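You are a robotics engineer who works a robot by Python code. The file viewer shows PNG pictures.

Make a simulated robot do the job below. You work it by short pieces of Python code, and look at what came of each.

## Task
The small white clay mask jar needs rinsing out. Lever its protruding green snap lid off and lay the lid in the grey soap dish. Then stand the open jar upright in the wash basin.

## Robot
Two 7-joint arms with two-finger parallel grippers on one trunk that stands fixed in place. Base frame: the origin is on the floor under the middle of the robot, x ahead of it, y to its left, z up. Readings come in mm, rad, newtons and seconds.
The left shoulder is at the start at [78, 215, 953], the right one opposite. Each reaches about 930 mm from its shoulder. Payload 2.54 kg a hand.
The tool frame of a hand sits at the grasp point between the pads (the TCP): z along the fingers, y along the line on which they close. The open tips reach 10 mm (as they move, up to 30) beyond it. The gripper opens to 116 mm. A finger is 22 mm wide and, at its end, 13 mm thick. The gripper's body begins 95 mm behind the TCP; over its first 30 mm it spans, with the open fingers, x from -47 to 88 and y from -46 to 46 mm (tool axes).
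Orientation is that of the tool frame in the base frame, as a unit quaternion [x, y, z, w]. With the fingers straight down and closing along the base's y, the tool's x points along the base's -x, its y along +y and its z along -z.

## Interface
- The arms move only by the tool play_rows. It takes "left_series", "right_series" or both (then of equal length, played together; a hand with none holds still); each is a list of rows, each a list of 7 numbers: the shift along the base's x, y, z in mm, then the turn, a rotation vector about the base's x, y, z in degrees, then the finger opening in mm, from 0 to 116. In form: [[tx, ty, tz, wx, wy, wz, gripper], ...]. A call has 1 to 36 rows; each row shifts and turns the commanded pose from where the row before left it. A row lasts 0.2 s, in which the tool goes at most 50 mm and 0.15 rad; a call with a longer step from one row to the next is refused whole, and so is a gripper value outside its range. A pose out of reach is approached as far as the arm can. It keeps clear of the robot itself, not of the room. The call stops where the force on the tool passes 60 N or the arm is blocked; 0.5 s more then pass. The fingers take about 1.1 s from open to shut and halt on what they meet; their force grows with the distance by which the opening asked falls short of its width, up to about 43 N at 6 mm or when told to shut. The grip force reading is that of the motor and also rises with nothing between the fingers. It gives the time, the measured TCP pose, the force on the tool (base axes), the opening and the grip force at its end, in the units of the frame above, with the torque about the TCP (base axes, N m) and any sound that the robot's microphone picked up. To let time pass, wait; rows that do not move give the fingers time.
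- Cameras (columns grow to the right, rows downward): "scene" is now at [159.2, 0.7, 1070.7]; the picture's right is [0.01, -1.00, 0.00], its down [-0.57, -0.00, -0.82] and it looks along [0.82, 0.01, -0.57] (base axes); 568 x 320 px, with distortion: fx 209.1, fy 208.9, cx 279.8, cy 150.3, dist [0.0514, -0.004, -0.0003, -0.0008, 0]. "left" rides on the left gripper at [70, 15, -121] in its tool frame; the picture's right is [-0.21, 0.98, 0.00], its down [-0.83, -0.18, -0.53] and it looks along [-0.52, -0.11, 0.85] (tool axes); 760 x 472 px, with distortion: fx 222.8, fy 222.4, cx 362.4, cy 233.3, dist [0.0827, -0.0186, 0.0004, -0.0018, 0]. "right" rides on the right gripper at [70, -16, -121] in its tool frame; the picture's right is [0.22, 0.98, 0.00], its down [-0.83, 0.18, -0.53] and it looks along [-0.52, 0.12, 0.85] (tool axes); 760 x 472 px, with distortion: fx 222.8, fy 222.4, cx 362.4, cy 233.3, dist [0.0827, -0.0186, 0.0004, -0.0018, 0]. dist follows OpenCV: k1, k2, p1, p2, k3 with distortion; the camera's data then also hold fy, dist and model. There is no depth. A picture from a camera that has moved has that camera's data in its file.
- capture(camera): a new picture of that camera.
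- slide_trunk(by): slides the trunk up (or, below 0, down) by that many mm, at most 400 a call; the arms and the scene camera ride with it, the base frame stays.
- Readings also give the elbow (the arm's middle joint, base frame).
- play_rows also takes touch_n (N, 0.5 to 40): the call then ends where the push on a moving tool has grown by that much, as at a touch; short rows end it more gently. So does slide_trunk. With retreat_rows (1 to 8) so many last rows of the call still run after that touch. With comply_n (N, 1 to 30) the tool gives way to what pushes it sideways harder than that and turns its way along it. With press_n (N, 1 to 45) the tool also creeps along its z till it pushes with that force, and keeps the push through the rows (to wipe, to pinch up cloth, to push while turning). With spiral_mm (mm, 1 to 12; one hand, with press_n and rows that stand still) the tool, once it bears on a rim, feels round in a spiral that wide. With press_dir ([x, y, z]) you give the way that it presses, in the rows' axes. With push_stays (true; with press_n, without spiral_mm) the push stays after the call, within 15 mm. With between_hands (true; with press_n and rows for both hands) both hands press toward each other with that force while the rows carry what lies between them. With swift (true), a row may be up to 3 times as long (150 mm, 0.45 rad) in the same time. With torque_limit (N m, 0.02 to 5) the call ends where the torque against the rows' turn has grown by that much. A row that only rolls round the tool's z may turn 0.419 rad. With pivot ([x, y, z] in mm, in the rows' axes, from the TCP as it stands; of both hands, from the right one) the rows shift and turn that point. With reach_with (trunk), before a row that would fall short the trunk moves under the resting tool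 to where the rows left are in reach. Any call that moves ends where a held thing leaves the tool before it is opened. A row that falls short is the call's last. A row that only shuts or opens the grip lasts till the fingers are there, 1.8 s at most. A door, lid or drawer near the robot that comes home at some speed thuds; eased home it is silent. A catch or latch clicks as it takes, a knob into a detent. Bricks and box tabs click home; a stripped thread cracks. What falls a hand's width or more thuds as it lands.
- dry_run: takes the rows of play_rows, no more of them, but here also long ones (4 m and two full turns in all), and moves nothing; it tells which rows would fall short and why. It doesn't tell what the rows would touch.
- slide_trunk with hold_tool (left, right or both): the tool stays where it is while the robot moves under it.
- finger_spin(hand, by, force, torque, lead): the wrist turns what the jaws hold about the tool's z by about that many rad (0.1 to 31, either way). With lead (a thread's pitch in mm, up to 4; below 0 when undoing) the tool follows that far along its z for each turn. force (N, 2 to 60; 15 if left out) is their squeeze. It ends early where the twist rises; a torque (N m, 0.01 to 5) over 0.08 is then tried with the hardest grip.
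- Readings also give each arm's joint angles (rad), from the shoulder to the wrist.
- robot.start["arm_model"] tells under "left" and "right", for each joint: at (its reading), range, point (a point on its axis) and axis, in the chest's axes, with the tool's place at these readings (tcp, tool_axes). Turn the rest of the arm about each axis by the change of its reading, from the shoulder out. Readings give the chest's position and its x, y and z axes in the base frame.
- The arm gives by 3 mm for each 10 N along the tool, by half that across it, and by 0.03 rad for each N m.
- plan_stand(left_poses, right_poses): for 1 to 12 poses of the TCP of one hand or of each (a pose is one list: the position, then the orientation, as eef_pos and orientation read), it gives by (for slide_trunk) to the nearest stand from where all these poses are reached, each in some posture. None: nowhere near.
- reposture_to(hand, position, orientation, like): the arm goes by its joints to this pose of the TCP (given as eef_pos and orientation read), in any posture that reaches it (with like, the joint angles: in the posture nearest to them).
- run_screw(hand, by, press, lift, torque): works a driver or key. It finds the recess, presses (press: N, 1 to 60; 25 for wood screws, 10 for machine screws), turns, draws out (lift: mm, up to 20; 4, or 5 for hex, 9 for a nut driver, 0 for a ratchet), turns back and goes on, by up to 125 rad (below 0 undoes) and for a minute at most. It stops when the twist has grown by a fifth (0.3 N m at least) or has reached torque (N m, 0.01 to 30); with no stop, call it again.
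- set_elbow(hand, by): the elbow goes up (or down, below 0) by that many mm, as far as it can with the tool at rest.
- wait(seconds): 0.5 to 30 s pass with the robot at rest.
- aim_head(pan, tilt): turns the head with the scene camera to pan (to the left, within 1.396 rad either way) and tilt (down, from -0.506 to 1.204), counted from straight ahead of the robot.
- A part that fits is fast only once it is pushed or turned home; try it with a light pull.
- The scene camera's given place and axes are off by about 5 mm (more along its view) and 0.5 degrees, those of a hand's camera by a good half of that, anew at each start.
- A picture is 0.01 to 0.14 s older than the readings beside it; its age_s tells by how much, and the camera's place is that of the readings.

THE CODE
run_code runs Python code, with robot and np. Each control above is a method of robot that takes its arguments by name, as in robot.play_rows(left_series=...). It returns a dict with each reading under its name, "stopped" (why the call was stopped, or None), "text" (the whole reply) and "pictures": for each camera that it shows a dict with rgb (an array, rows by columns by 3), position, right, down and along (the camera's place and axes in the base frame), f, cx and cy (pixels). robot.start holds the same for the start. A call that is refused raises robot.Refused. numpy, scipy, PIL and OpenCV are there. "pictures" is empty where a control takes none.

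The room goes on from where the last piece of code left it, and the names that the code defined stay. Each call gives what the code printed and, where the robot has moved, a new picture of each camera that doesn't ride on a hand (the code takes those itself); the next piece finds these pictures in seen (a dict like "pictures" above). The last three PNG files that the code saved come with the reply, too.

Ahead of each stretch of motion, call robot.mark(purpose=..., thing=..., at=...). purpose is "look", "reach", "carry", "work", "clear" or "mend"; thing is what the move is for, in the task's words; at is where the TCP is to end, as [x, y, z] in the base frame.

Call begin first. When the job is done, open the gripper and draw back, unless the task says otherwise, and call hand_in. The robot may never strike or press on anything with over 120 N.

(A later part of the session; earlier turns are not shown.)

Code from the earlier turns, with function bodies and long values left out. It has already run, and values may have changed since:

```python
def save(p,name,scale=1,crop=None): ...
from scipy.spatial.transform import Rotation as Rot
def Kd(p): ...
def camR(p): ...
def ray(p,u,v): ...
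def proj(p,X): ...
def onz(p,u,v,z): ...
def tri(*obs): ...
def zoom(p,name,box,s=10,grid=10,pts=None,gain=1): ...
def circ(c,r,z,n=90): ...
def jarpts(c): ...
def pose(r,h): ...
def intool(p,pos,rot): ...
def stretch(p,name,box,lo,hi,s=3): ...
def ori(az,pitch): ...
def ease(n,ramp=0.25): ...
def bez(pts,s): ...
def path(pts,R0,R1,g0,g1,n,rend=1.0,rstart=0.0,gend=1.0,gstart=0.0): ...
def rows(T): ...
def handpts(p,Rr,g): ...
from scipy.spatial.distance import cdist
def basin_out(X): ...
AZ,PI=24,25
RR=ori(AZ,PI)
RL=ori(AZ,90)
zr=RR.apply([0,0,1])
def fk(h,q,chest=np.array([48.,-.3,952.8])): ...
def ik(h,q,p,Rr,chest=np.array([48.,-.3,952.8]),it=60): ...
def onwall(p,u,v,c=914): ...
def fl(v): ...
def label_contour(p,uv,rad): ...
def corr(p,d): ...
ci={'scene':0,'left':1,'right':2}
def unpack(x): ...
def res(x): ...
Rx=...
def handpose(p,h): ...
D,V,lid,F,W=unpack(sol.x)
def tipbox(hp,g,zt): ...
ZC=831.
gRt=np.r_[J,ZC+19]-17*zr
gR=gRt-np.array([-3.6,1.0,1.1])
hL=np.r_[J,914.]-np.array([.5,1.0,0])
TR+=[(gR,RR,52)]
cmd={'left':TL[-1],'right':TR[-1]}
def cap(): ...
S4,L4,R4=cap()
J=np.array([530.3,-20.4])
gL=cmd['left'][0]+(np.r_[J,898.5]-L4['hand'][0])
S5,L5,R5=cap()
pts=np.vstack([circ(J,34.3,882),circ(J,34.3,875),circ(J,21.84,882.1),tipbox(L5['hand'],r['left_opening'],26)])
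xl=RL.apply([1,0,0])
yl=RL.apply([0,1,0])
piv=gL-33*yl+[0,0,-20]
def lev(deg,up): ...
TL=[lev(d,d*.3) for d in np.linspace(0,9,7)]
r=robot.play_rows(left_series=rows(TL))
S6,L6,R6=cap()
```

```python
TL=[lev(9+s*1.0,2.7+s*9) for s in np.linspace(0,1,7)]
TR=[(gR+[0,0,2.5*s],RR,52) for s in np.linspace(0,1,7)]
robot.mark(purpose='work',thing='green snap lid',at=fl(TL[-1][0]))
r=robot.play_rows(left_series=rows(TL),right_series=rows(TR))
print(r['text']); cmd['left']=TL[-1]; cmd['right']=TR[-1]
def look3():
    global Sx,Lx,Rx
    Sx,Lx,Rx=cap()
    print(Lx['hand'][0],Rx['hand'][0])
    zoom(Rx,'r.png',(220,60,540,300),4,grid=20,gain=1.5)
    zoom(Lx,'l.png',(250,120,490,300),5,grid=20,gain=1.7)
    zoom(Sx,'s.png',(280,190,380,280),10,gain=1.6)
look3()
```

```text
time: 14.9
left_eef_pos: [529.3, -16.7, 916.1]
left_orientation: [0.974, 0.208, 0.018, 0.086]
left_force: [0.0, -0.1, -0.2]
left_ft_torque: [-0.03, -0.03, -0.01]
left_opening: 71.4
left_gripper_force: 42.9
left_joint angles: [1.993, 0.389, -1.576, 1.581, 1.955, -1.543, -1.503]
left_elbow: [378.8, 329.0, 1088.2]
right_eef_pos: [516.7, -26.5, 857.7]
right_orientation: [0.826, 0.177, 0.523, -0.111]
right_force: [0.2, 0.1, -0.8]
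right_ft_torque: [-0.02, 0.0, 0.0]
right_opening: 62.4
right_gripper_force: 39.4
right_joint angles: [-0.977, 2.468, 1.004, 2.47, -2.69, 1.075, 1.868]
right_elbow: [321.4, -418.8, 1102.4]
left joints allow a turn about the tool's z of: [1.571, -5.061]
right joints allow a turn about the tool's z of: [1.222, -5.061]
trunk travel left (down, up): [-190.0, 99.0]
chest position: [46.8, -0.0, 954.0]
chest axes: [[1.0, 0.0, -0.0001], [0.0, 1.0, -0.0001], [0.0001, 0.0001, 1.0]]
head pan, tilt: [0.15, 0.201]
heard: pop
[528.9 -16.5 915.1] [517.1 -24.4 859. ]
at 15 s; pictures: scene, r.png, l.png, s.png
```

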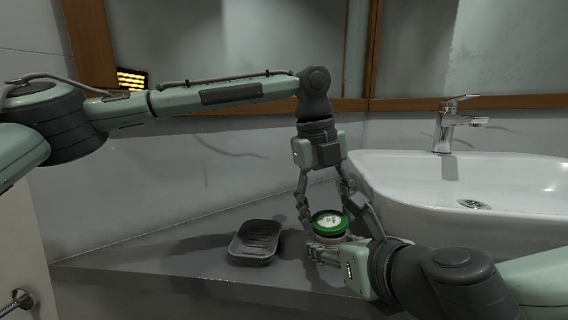

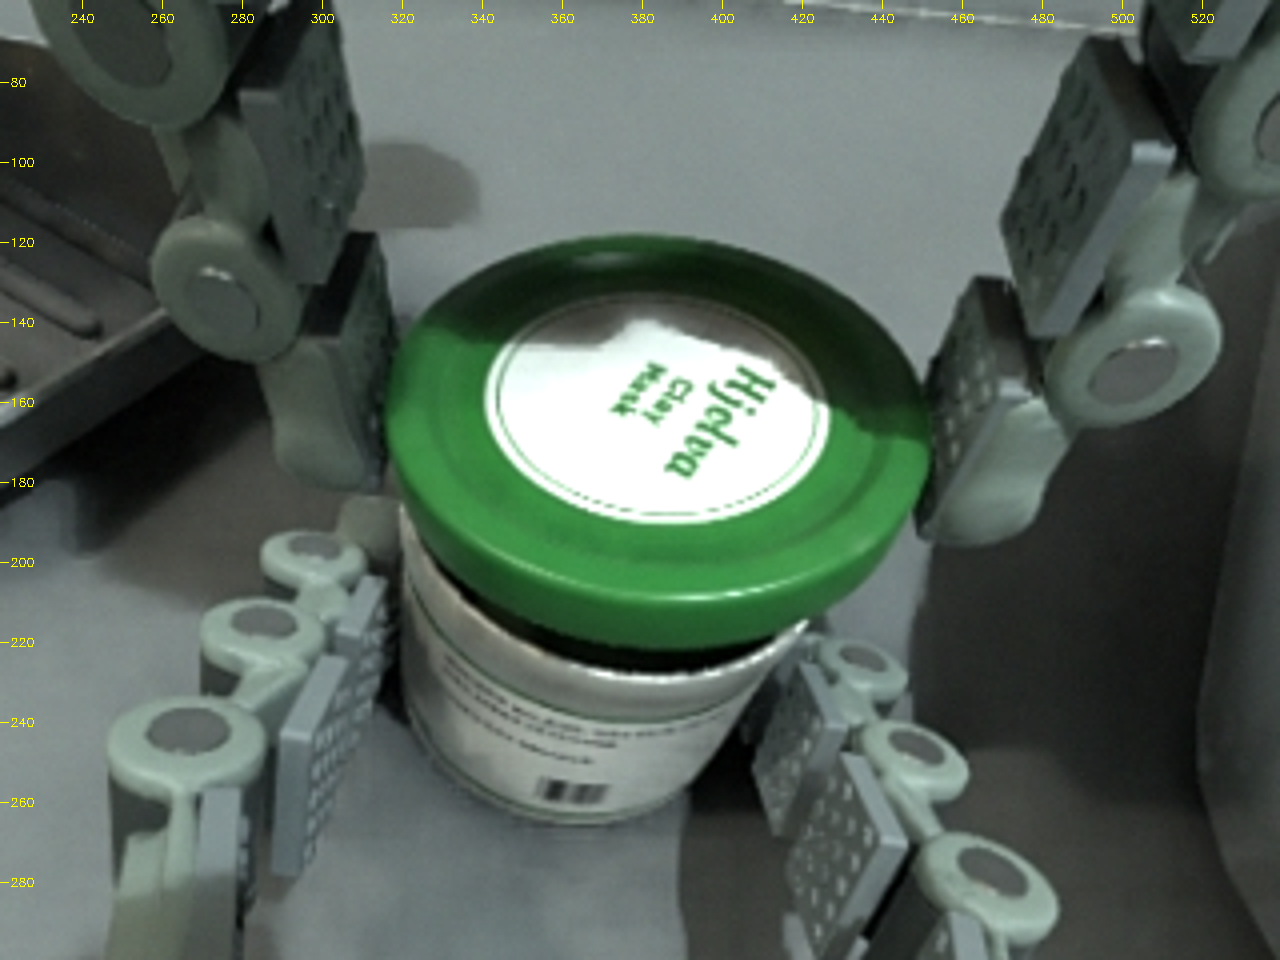

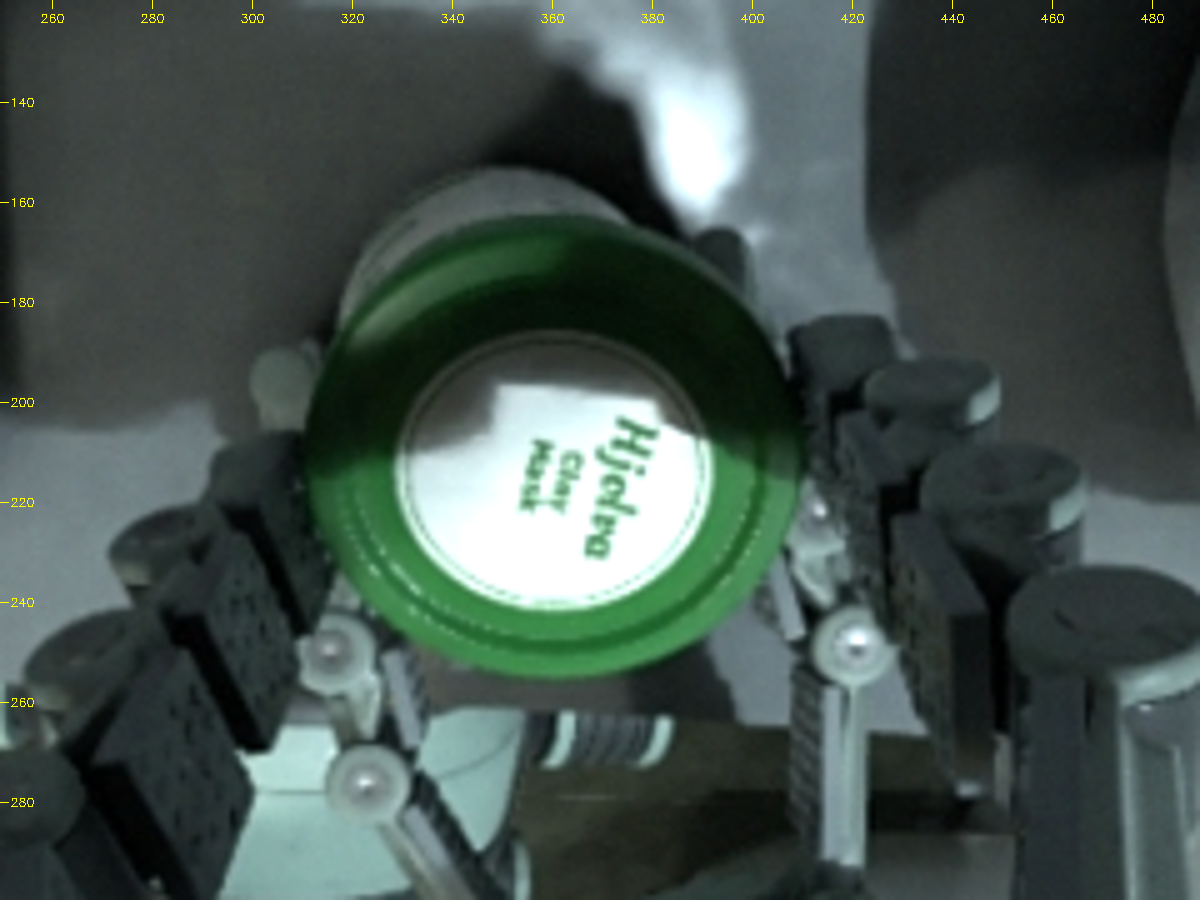

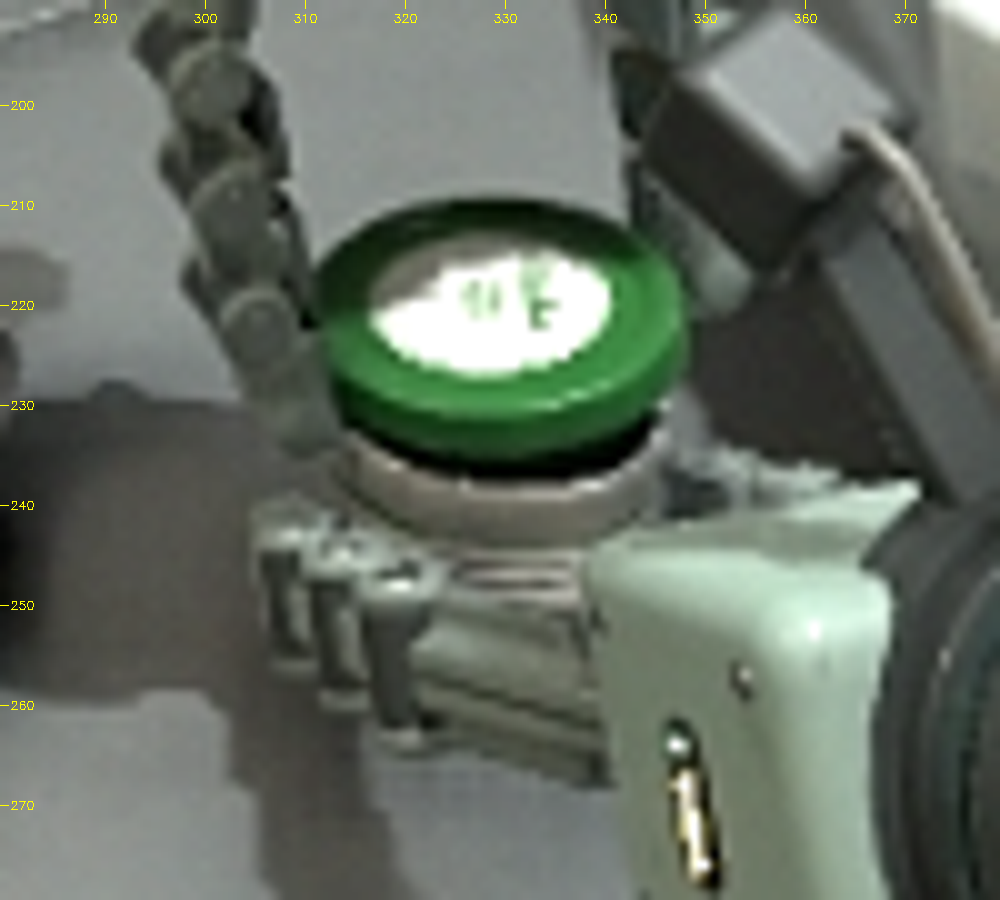

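```python
RD=ori(90,90); DC=np.array([529.,120.])
p0=cmd['left'][0]; pD=np.r_[DC,889.]
TL=path([p0,p0+[0,0,55],np.r_[DC,965.],pD],cmd['left'][1],RD,58,58,15,rstart=.08,rend=.88)
print(np.linalg.norm(np.array(rows(TL))[:,3:6],axis=1).max(),[round(cdist(handpts(a[0],a[1],71),handpts(cmd['right'][0],RR,62)).min()) for a in TL])
t=robot.dry_run(left_series=rows(TL))['text']; print(t)
if 'every row' in t:
    robot.mark(purpose='carry',thing='green snap lid',at=[529.,120.,862.])
    r=robot.play_rows(left_series=rows(TL)); print(r['text']); cmd['left']=TL[-1]
    Sx,Lx,Rx=cap(); print(Lx['hand'][0],Rx['hand'][0])
    def rrect(c,hx,hy,rad,z):
        q=[]
        for k,(sx,sy) in enumerate([(1,1),(-1,1),(-1,-1),(1,-1)]):
            for t in np.linspace(0,np.pi/2,10)+k*np.pi/2: q.append((c[0]+sx*(hx-rad)+rad*np.cos(t),c[1]+sy*(hy-rad)+rad*np.sin(t),z))
        return np.array(q)
    pts=np.vstack([rrect(DC,62,44,22,853),rrect(DC,50,33,14,835),circ(Lx['hand'][0],34.3,Lx['hand'][0][2]-23)])
    zoom(Lx,'l.png',(240,110,490,290),5,grid=20,gain=1.7,pts=proj(Lx,pts))
    zoom(Rx,'r.png',(60,20,460,280),4,grid=20,gain=1.5,pts=proj(Rx,pts))
    zoom(Sx,'s.png',(210,190,370,280),9,gain=1.6,pts=proj(Sx,pts))
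```

```text
6.768378716370903 [11, 13, 18, 25, 33, 41, 48, 56, 63, 69, 74, 76, 77, 79, 79, 80]
every row is in reach
time: 18.4
left_eef_pos: [530.6, 120.5, 889.2]
left_orientation: [0.709, 0.706, -0.001, 0.001]
left_force: [0.2, -0.3, 0.0]
left_ft_torque: [-0.02, 0.03, 0.02]
left_opening: 71.4
left_gripper_force: 43.2
left_joint angles: [2.096, 0.614, -1.789, 1.672, 2.004, -1.621, -0.555]
left_elbow: [340.4, 401.0, 1098.5]
right_eef_pos: [516.7, -26.4, 857.8]
right_orientation: [0.826, 0.177, 0.524, -0.111]
right_force: [-0.7, 0.2, -1.9]
right_ft_torque: [0.0, 0.04, -0.03]
right_opening: 62.4
right_gripper_force: 39.4
right_joint angles: [-0.976, 2.468, 1.004, 2.47, -2.688, 1.073, 1.866]
right_elbow: [316.2, -417.7, 1104.5]
left joints allow a turn about the tool's z of: [2.443, -3.84]
trunk travel left (down, up): [-190.0, 99.0]
chest position: [48.1, 0.7, 952.8]
chest axes: [[1.0, 0.0, -0.0001], [0.0, 1.0, 0.0001], [0.0001, -0.0001, 1.0]]
head pan, tilt: [0.15, 0.201]
[529.4 121.6 890.5] [517.2 -24.4 859. ]
at 18 s; pictures: scene, l.png, r.png, s.png
```

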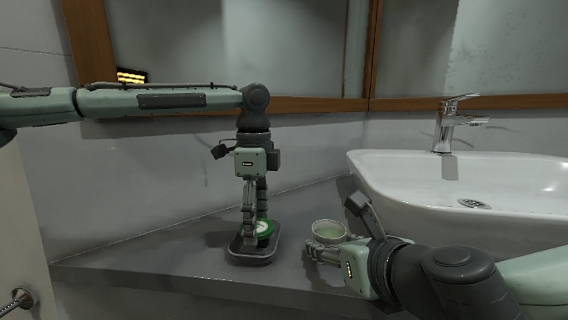

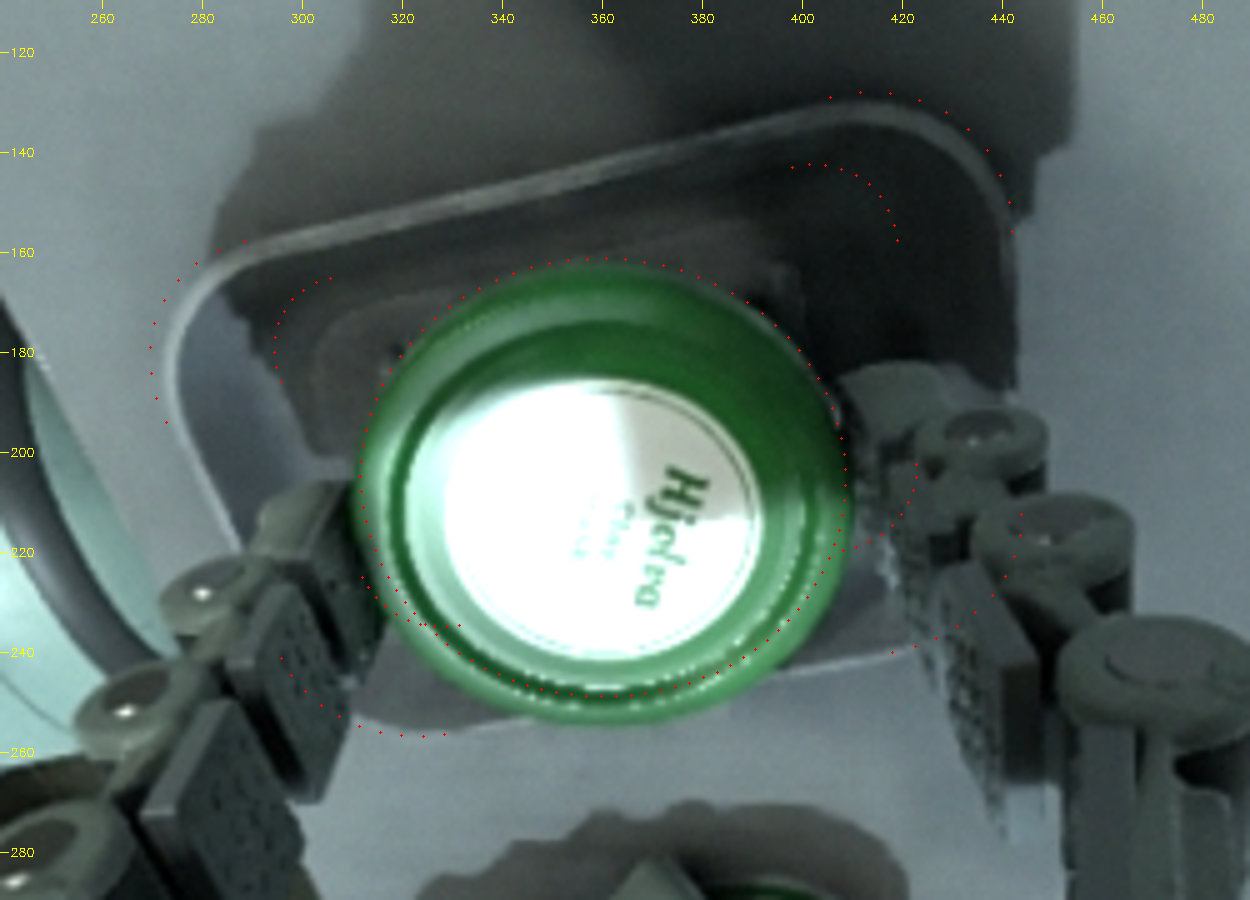

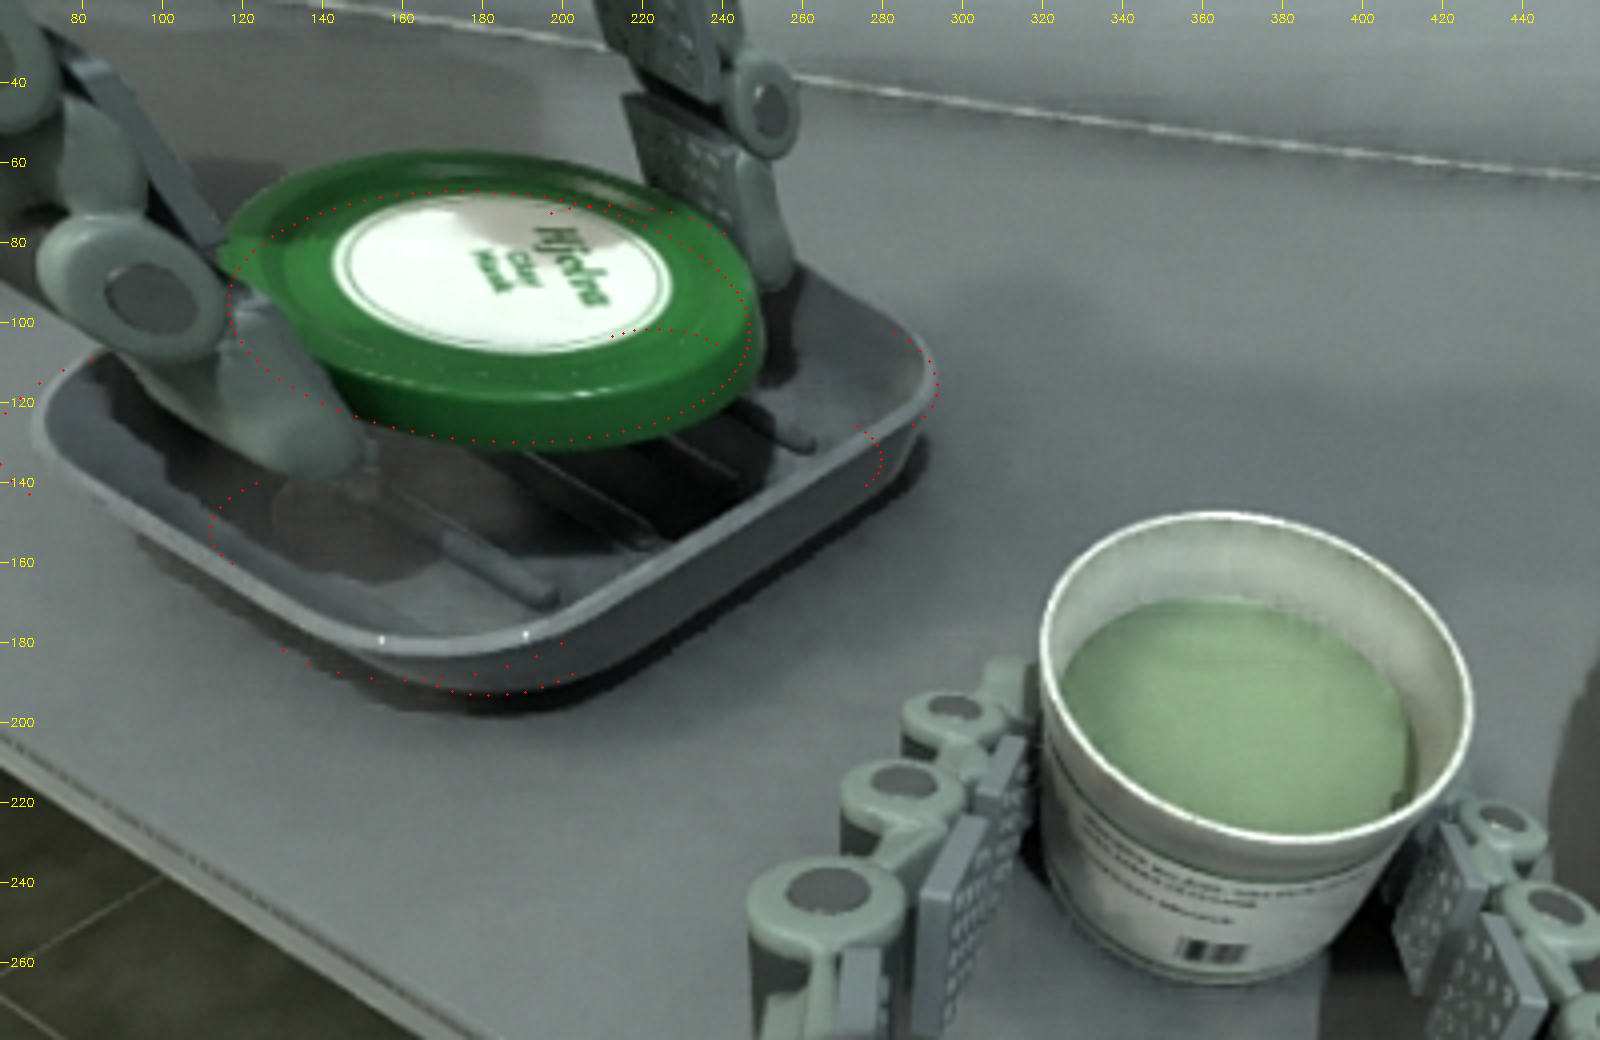

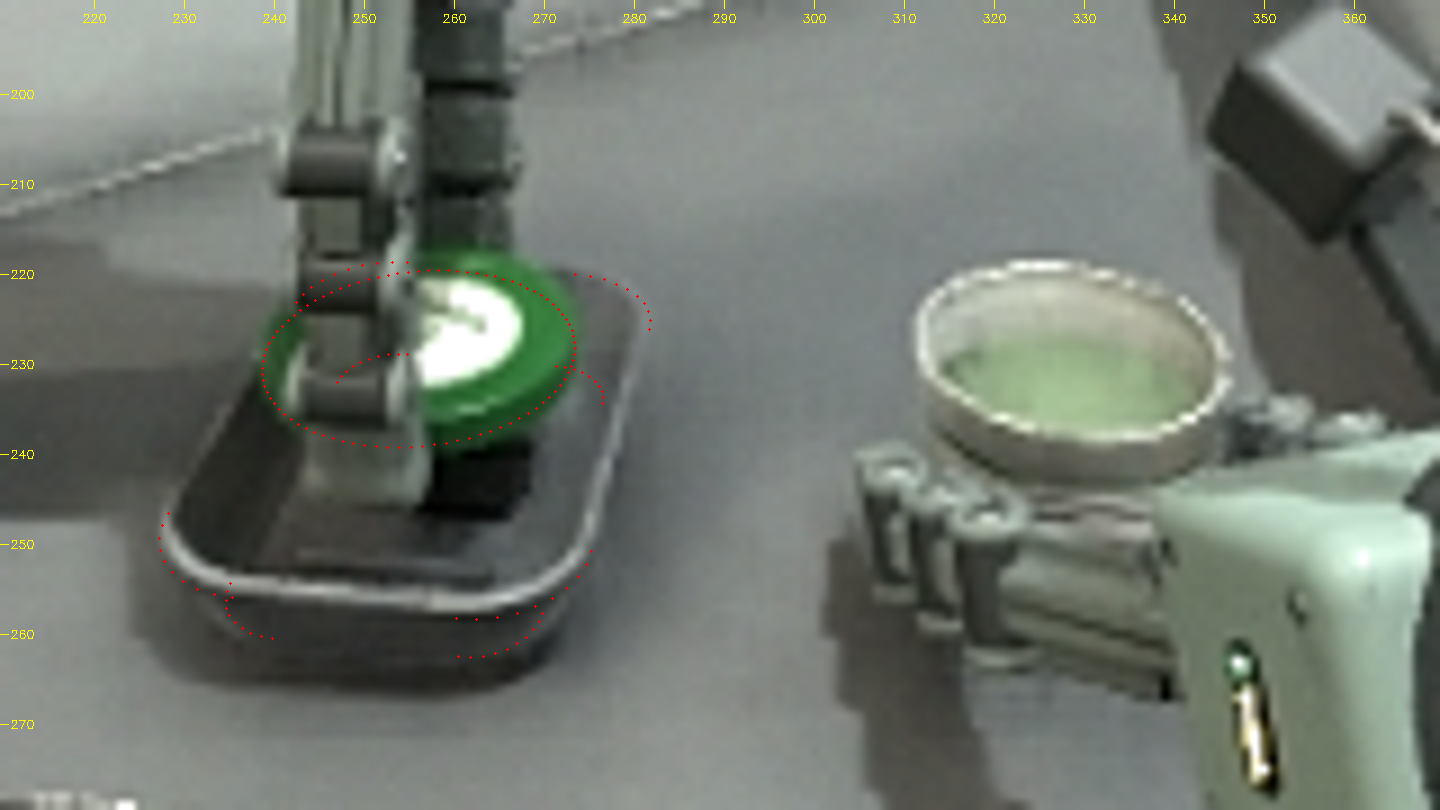

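```python
robot.mark(purpose='carry',thing='green snap lid',at=[530.,119.,861.])
rw=[[.5,-.5,-5,0,0,0,58],[.3,-.3,-5,0,0,0,58],[0,0,-5,0,0,0,58],[0,0,-3.5,0,0,0,58]]+[[0,0,-2,0,0,0,58]]*7
r=robot.play_rows(left_series=rw,touch_n=3); print(r['text'])
Sx,Lx,Rx=cap(); print(Lx['hand'][0],Rx['hand'][0])
zoom(Lx,'l.png',(240,110,490,290),4,grid=20,gain=1.7)
zoom(Rx,'r.png',(40,40,320,220),5,grid=20,gain=1.6)
zoom(Sx,'s.png',(210,190,310,280),9,gain=1.6)
```

```text
time: 20.6
left_eef_pos: [529.8, 119.0, 865.4]
left_orientation: [0.709, 0.706, -0.001, 0.001]
left_force: [-0.5, 0.1, 1.1]
left_ft_torque: [0.0, 0.0, 0.01]
left_opening: 71.4
left_gripper_force: 43.2
left_joint angles: [2.072, 0.618, -1.82, 1.702, 1.977, -1.569, -0.545]
left_elbow: [340.5, 402.5, 1091.7]
right_eef_pos: [516.8, -26.3, 857.5]
right_orientation: [0.826, 0.177, 0.524, -0.111]
right_force: [0.4, 0.7, -1.3]
right_ft_torque: [-0.01, 0.03, -0.02]
right_opening: 62.4
right_gripper_force: 39.6
right_joint angles: [-0.979, 2.468, 1.004, 2.47, -2.691, 1.075, 1.868]
right_elbow: [320.8, -420.4, 1105.2]
left joints allow a turn about the tool's z of: [2.443, -3.84]
trunk travel left (down, up): [-191.0, 98.0]
chest position: [48.3, -0.8, 953.8]
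chest axes: [[1.0, 0.0, -0.0001], [0.0, 1.0, 0.0], [0.0001, 0.0, 1.0]]
head pan, tilt: [0.15, 0.201]
stopped in row 9 (left hand): the force on the tool changed by as much as was asked; the commanded pose now lies on the row's line, as far along as the tool got
[529.3 119.1 864.6] [517.2 -24.4 858.7]
at 21 s; pictures: scene, l.png, r.png, s.png
```

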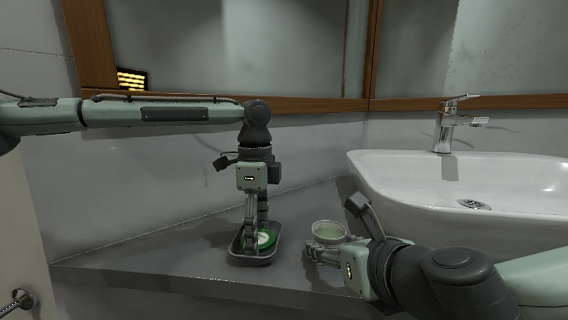

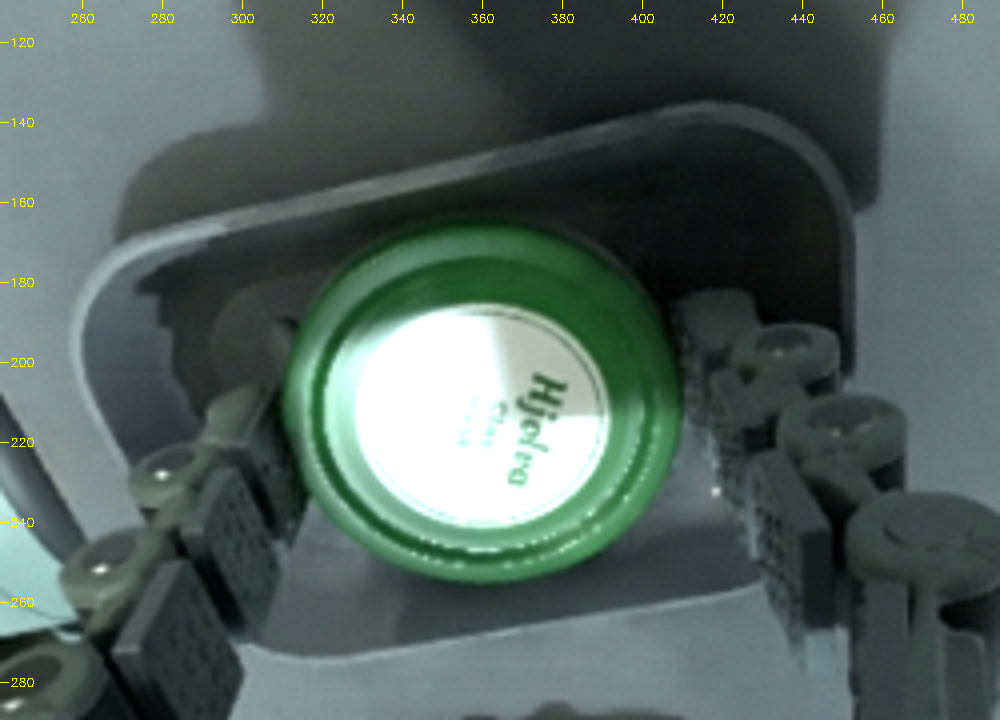

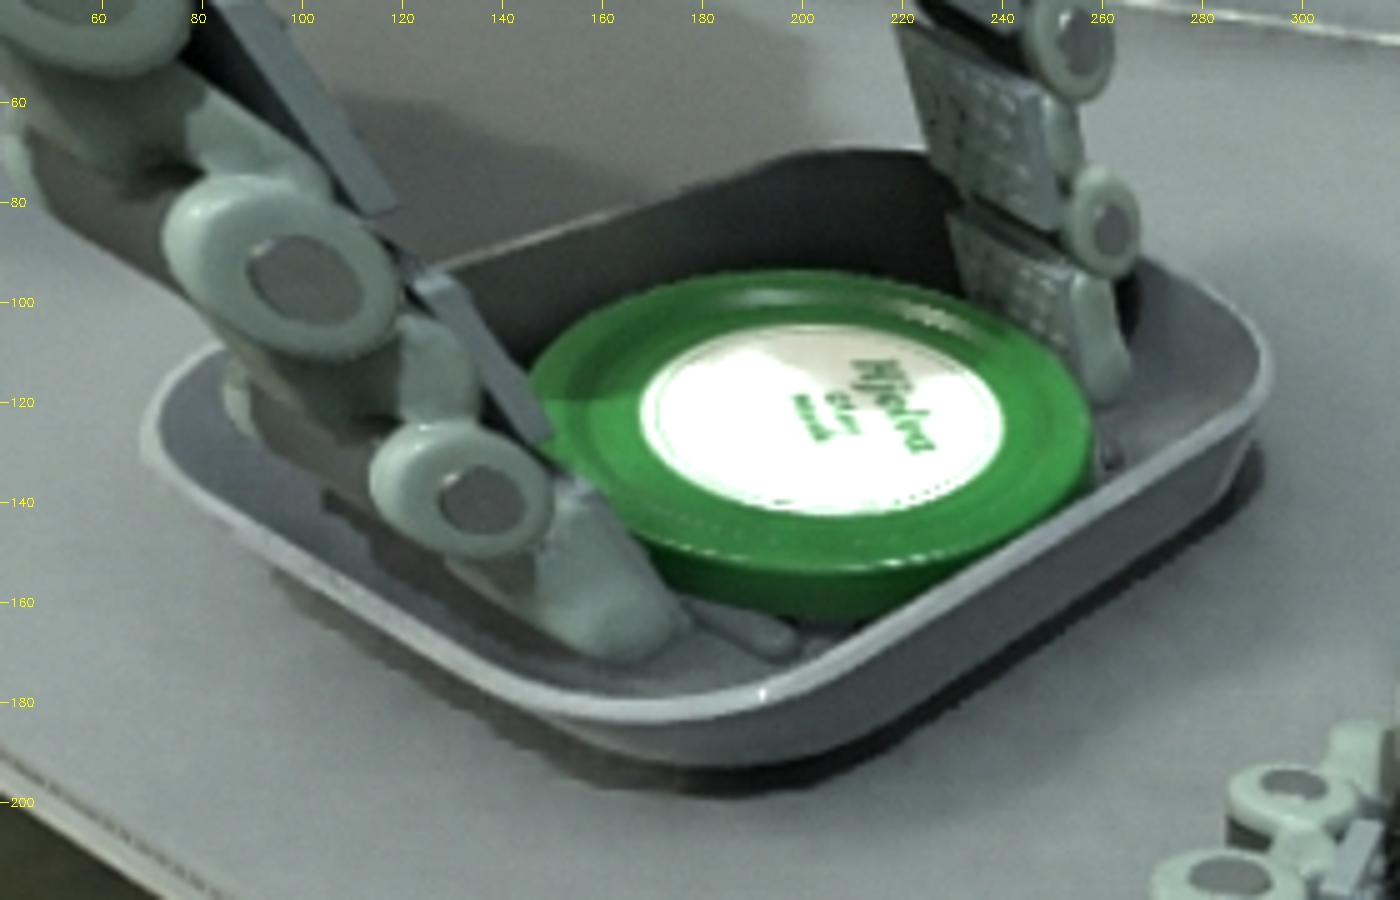

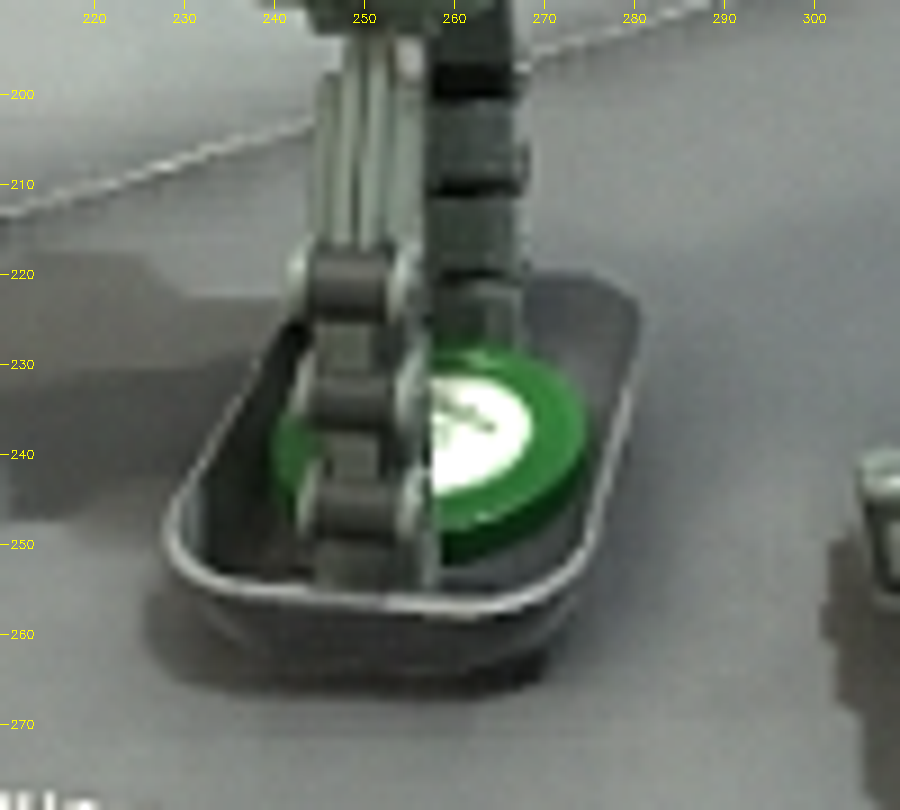

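```python
p0=np.array(r['left_eef_pos']); pE=np.array([480.,125.,975.])
robot.mark(purpose='clear',thing='green snap lid',at=fl(pE))
TL=path([p0,p0+[0,0,70],p0+[0,0,100],pE],RD,RD,76.5,90,8,gstart=.3)
r=robot.play_rows(left_series=[[0,0,0,0,0,0,76.5]]+rows(TL)); print(r['text']); cmd['left']=TL[-1]
Sx,Lx,Rx=cap(); print(Lx['hand'][0],Rx['hand'][0])
S7,L7,R7=Sx,Lx,Rx; r7=r
zoom(Lx,'l.png',(0,0,760,472),2,grid=40,gain=1.4)
zoom(Rx,'r.png',(40,40,480,290),3,grid=20,gain=1.5)
```

```text
time: 23.3
left_eef_pos: [480.8, 124.5, 974.6]
left_orientation: [0.707, 0.708, 0.001, 0.0]
left_force: [-0.6, -0.3, 0.3]
left_ft_torque: [0.0, 0.0, -0.04]
left_opening: 89.0
left_gripper_force: 0.0
left_joint angles: [2.236, 0.641, -1.702, 1.702, 2.133, -1.77, -0.489]
left_elbow: [307.8, 409.6, 1132.8]
right_eef_pos: [516.8, -26.3, 857.5]
right_orientation: [0.826, 0.177, 0.523, -0.111]
right_force: [-0.1, -1.0, -1.8]
right_ft_torque: [0.0, 0.01, 0.03]
right_opening: 62.4
right_gripper_force: 39.6
right_joint angles: [-0.981, 2.47, 1.002, 2.47, -2.693, 1.077, 1.868]
right_elbow: [320.8, -420.4, 1105.2]
left joints allow a turn about the tool's z of: [2.618, -3.84]
trunk travel left (down, up): [-191.0, 98.0]
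chest position: [48.4, -0.8, 954.3]
chest axes: [[1.0, 0.0, -0.0002], [0.0, 1.0, 0.0], [0.0002, 0.0, 1.0]]
head pan, tilt: [0.15, 0.201]
[481.4 124.6 974.7] [517.2 -24.3 858.7]
at 23 s; pictures: scene, l.png, r.png
```

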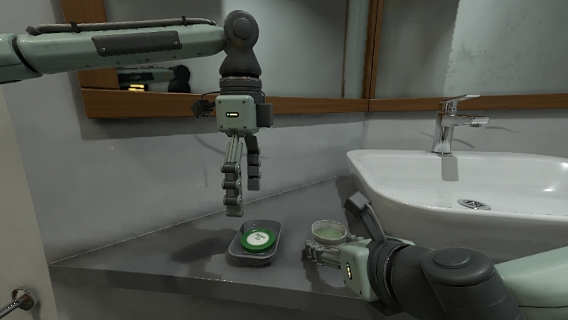

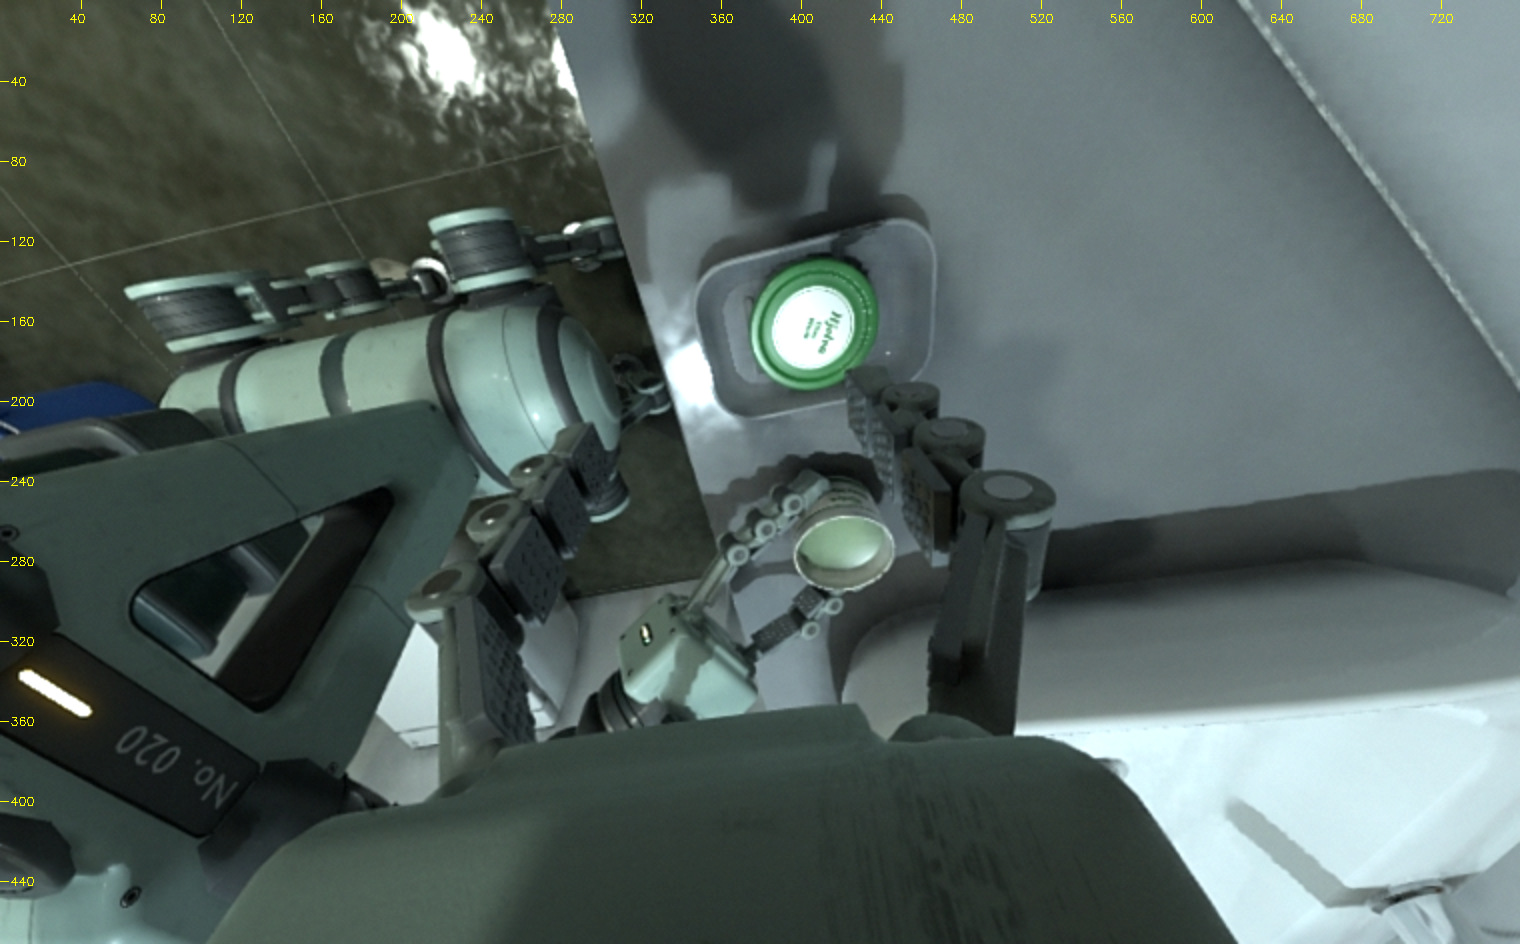

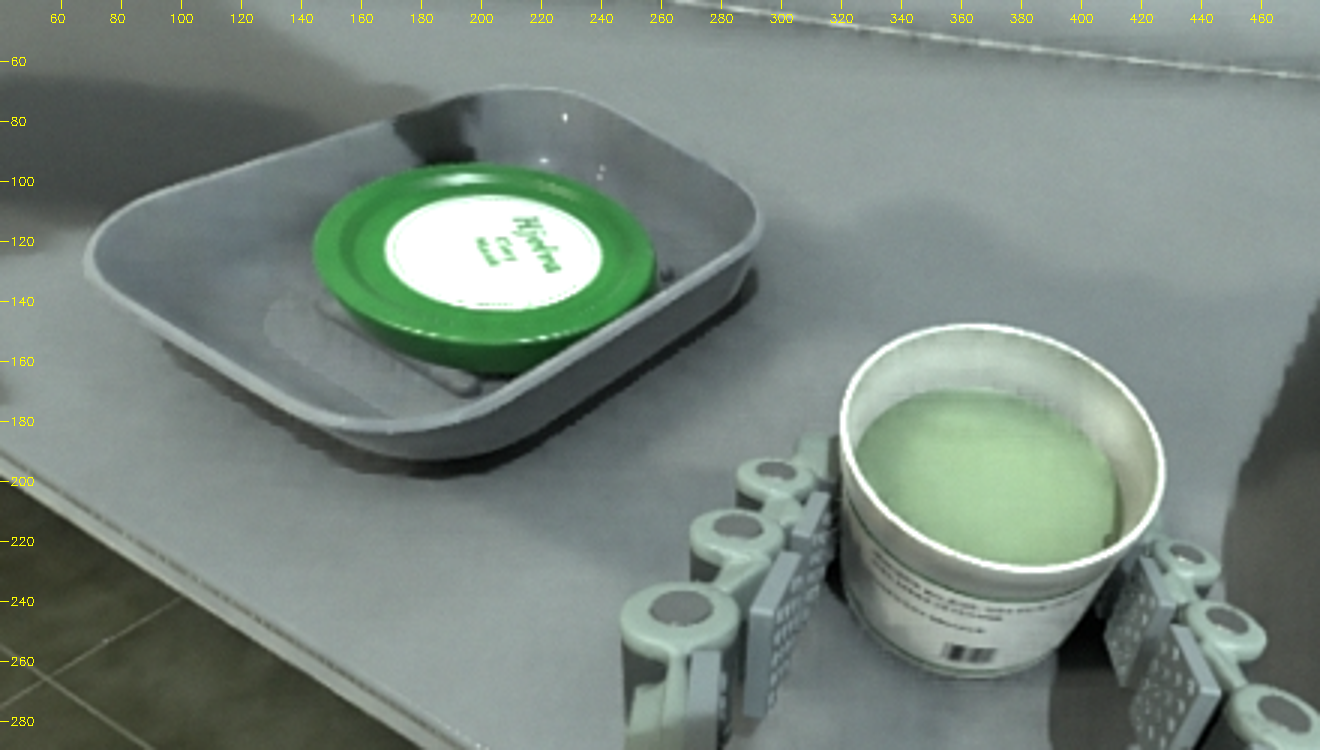

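```python
RB=ori(72,PI); JB=np.array([690.,-300.])
jar_t=RR.inv().apply(np.r_[J,831.]-R4['hand'][0]); print('jar base in tool',jar_t)
pB=np.r_[JB,900.]-RB.apply(jar_t)
p0=cmd['right'][0]
TR=path([p0,p0+[0,5,160],p0+[15,0,235],[650,-270,1050],pB+[0,0,90],pB],RR,RB,52,52,26,rstart=.2,rend=.8)
rim=[]
c=np.array([735,-395]);hx,hy,rad=249,293,82
rp=rrect(c,hx,hy,rad,958); rp=np.vstack([np.linspace(a,b,2+int(np.linalg.norm(a-b)/5)) for a,b in zip(rp,np.roll(rp,-1,0))])
ri=rrect([680,-395],178,277,66,958); ri=np.vstack([np.linspace(a,b,2+int(np.linalg.norm(a-b)/5)) for a,b in zip(ri,np.roll(ri,-1,0))])
rim=np.vstack([rp,ri]); tap=np.vstack([np.linspace([740,-395,1075],[900,-395,1070],20),np.linspace([780,-395,1135],[900,-395,1120],20)])
q=np.array(r7['right_joint angles'])
for p_,R_,g in TR:
    jb=p_+R_.apply(jar_t); A=np.vstack([handpts(p_,R_,62),circ(jb,32,jb[2],24),circ(jb,32,jb[2]+50,24)])
    q,e=ik('right',q,p_,R_); pts=fk('right',q)[2]; fa=np.linspace(pts[3],pts[5],20)
    print(p_.round(),round(cdist(A,rim).min()),round(cdist(A,tap).min()),round(cdist(fa,rim).min()),pts[3].round(),q,round(e,3))
print(np.linalg.norm(np.array(rows(TR))[:,:3],axis=1).round())
print(robot.dry_run(right_series=rows(TR)+[[0,0,-40,0,0,0,52]])['text'])
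```

```text
jar base in tool [-16.8  -0.1  24.1]
[518. -26. 859.] 42 406 166 [ 319. -422. 1102.] [-1.   2.5  1.   2.5 -2.7  1.1  1.9] 0.0
[518. -26. 863.] 43 405 167 [ 316. -422. 1105.] [-1.   2.5  1.   2.5 -2.7  1.1  1.9] 0.0
[519. -26. 876.] 45 402 170 [ 310. -424. 1114.] [-0.9  2.5  1.   2.5 -2.6  1.   1.8] 0.0
[519. -26. 896.] 41 399 175 [ 299. -426. 1126.] [-0.9  2.4  1.   2.5 -2.5  1.   1.8] 0.0
[520. -26. 920.] 29 395 182 [ 284. -429. 1139.] [-0.8  2.4  1.1  2.4 -2.4  1.   1.8] 0.0
[522. -29. 945.] 25 389 189 [ 268. -434. 1150.] [-0.7  2.4  1.1  2.4 -2.3  0.9  1.7] 0.0
[526. -34. 970.] 18 376 197 [ 253. -440. 1158.] [-0.7  2.4  1.1  2.4 -2.2  0.9  1.6] 0.0
[532. -43. 991.] 21 361 201 [ 236. -452. 1157.] [-0.6  2.4  1.1  2.3 -2.1  0.8  1.5] 0.0
[ 539.  -55. 1008.] 33 344 201 [ 219. -469. 1149.] [-0.6  2.3  1.   2.3 -2.   0.7  1.3] 0.0
[ 548.  -70. 1022.] 39 323 201 [ 205. -484. 1139.] [-0.6  2.2  1.   2.2 -1.9  0.6  1.1] 0.0
[ 558.  -88. 1032.] 49 300 199 [ 195. -496. 1127.] [-0.5  2.2  1.   2.2 -1.7  0.6  0.8] 0.0
[ 570. -109. 1039.] 55 273 196 [ 191. -508. 1108.] [-0.6  2.1  1.   2.1 -1.4  0.5  0.4] 0.0
[ 583. -132. 1043.] 59 245 192 [ 192. -518. 1087.] [-0.6  2.   1.1  2.  -1.2  0.6  0.1] 0.0
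[ 596. -156. 1043.] 60 215 187 [ 196. -525. 1068.] [-0.7  2.   1.1  1.9 -1.   0.6 -0.2] 0.0
[ 609. -180. 1042.] 61 186 177 [ 201. -527. 1055.] [-0.8  2.   1.2  1.8 -0.8  0.7 -0.4] 0.0
[ 622. -204. 1038.] 69 157 166 [ 208. -527. 1045.] [-0.9  2.   1.3  1.7 -0.7  0.8 -0.6] 0.0
[ 635. -227. 1032.] 80 131 154 [ 218. -525. 1039.] [-1.   2.   1.3  1.6 -0.6  0.9 -0.8] 0.0
[ 646. -248. 1023.] 84 104 142 [ 231. -520. 1035.] [-1.1  2.   1.3  1.4 -0.5  1.  -0.9] 0.0
[ 657. -267. 1014.] 89 81 129 [ 246. -513. 1031.] [-1.1  2.1  1.3  1.3 -0.5  1.1 -1.1] 0.0
[ 666. -283. 1002.] 94 61 117 [ 263. -503. 1030.] [-1.2  2.1  1.3  1.1 -0.4  1.3 -1.2] 0.0
[ 674. -296.  989.] 95 48 108 [ 272. -496. 1033.] [-1.2  2.2  1.3  1.1 -0.3  1.3 -1.3] 0.0
[ 679. -305.  974.] 94 40 100 [ 276. -494. 1033.] [-1.2  2.2  1.2  1.  -0.3  1.3 -1.3] 0.0
[ 683. -310.  960.] 93 35 91 [ 278. -492. 1033.] [-1.2  2.2  1.1  1.  -0.2  1.3 -1.4] 0.0
[ 685. -313.  946.] 92 32 83 [ 279. -491. 1032.] [-1.2  2.2  1.1  1.  -0.2  1.3 -1.4] 0.0
[ 685. -314.  935.] 90 34 76 [ 280. -491. 1032.] [-1.2  2.2  1.1  1.  -0.2  1.3 -1.5] 0.0
[ 686. -314.  928.] 87 37 71 [ 280. -491. 1032.] [-1.2  2.2  1.   1.  -0.1  1.3 -1.5] 0.0
[ 686. -314.  925.] 86 39 70 [ 280. -491. 1031.] [-1.2  2.2  1.   1.  -0.1  1.3 -1.5] 0.0
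[ 5. 13. 20. 24. 26. 25. 24. 22. 22. 23. 25. 26. 27. 28. 28. 27. 26. 24. 22. 20. 18. 16. 14. 11.  7.  3.]
every row is in reach
at 23 s; pictures: scene
```

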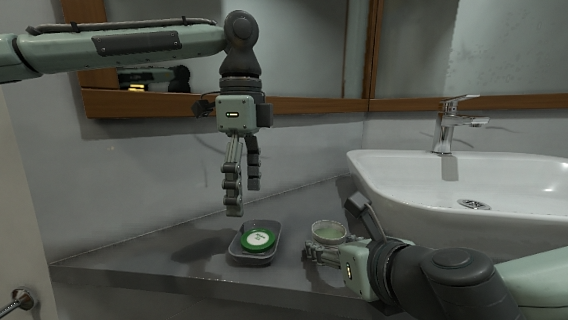

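```python
RB=ori(74,PI); JB=np.array([672.,-292.])
pB=np.r_[JB,920.]-RB.apply(jar_t)
TR=path([p0,p0+[0,8,170],p0+[10,12,250],[630,-260,1055],pB+[0,0,80],pB],RR,RB,52,52,24,rstart=.24,rend=.85)
o=[]
for p_,R_,g in TR:
    jb=p_+R_.apply(jar_t); A=np.vstack([handpts(p_,R_,62),circ(jb,32,jb[2],24),circ(jb,32,jb[2]+50,24)])
    o.append((cdist(A,rim).min(),cdist(A,tap).min(),cdist(A,handpts(*cmd['left'])).min()))
mins=np.min(o,0); print(mins)
t=robot.dry_run(right_series=rows(TR)+[[0,0,-60,0,0,0,52]])['text']; print(t)
if 'every row' in t and mins.min()>22:
    robot.mark(purpose='carry',thing='open jar',at=fl(pB-[0,0,55]))
    r=robot.play_rows(right_series=rows(TR)); print(r['text']); cmd['right']=TR[-1]
    Sx,Lx,Rx=cap(); print(Rx['hand'][0]); S8,R8,r8=Sx,Rx,r
    zoom(Rx,'r.png',(0,0,760,472),2,grid=40,gain=1.1)
    zoom(Sx,'s.png',(320,80,568,300),5,grid=20,gain=1.2)
```

```text
[24.8 47.7 83. ]
every row is in reach
time: 28.5
left_eef_pos: [481.1, 124.5, 974.3]
left_orientation: [0.707, 0.708, 0.0, 0.0]
left_force: [0.0, 0.2, 1.1]
left_ft_torque: [-0.01, 0.01, -0.05]
left_opening: 89.0
left_gripper_force: 0.1
left_joint angles: [2.246, 0.639, -1.721, 1.7, 2.14, -1.759, -0.496]
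left_elbow: [305.8, 406.3, 1136.2]
right_eef_pos: [667.2, -305.9, 945.4]
right_orientation: [0.675, 0.508, 0.428, -0.32]
right_force: [-0.8, -0.4, -1.7]
right_ft_torque: [0.02, -0.01, -0.02]
right_opening: 62.4
right_gripper_force: 40.1
right_joint angles: [-0.984, 2.204, 0.794, 1.077, -0.007, 1.288, -1.529]
right_elbow: [266.3, -484.3, 1063.8]
right joints allow a turn about the tool's z of: [4.887, -1.571]
trunk travel left (down, up): [-191.0, 98.0]
chest position: [48.1, -0.8, 954.5]
chest axes: [[1.0, 0.0, -0.0001], [0.0, 1.0, 0.0001], [0.0001, -0.0001, 1.0]]
head pan, tilt: [0.15, 0.201]
[ 665.8 -304.9  944.9]
at 28 s; pictures: scene, r.png, s.png
```

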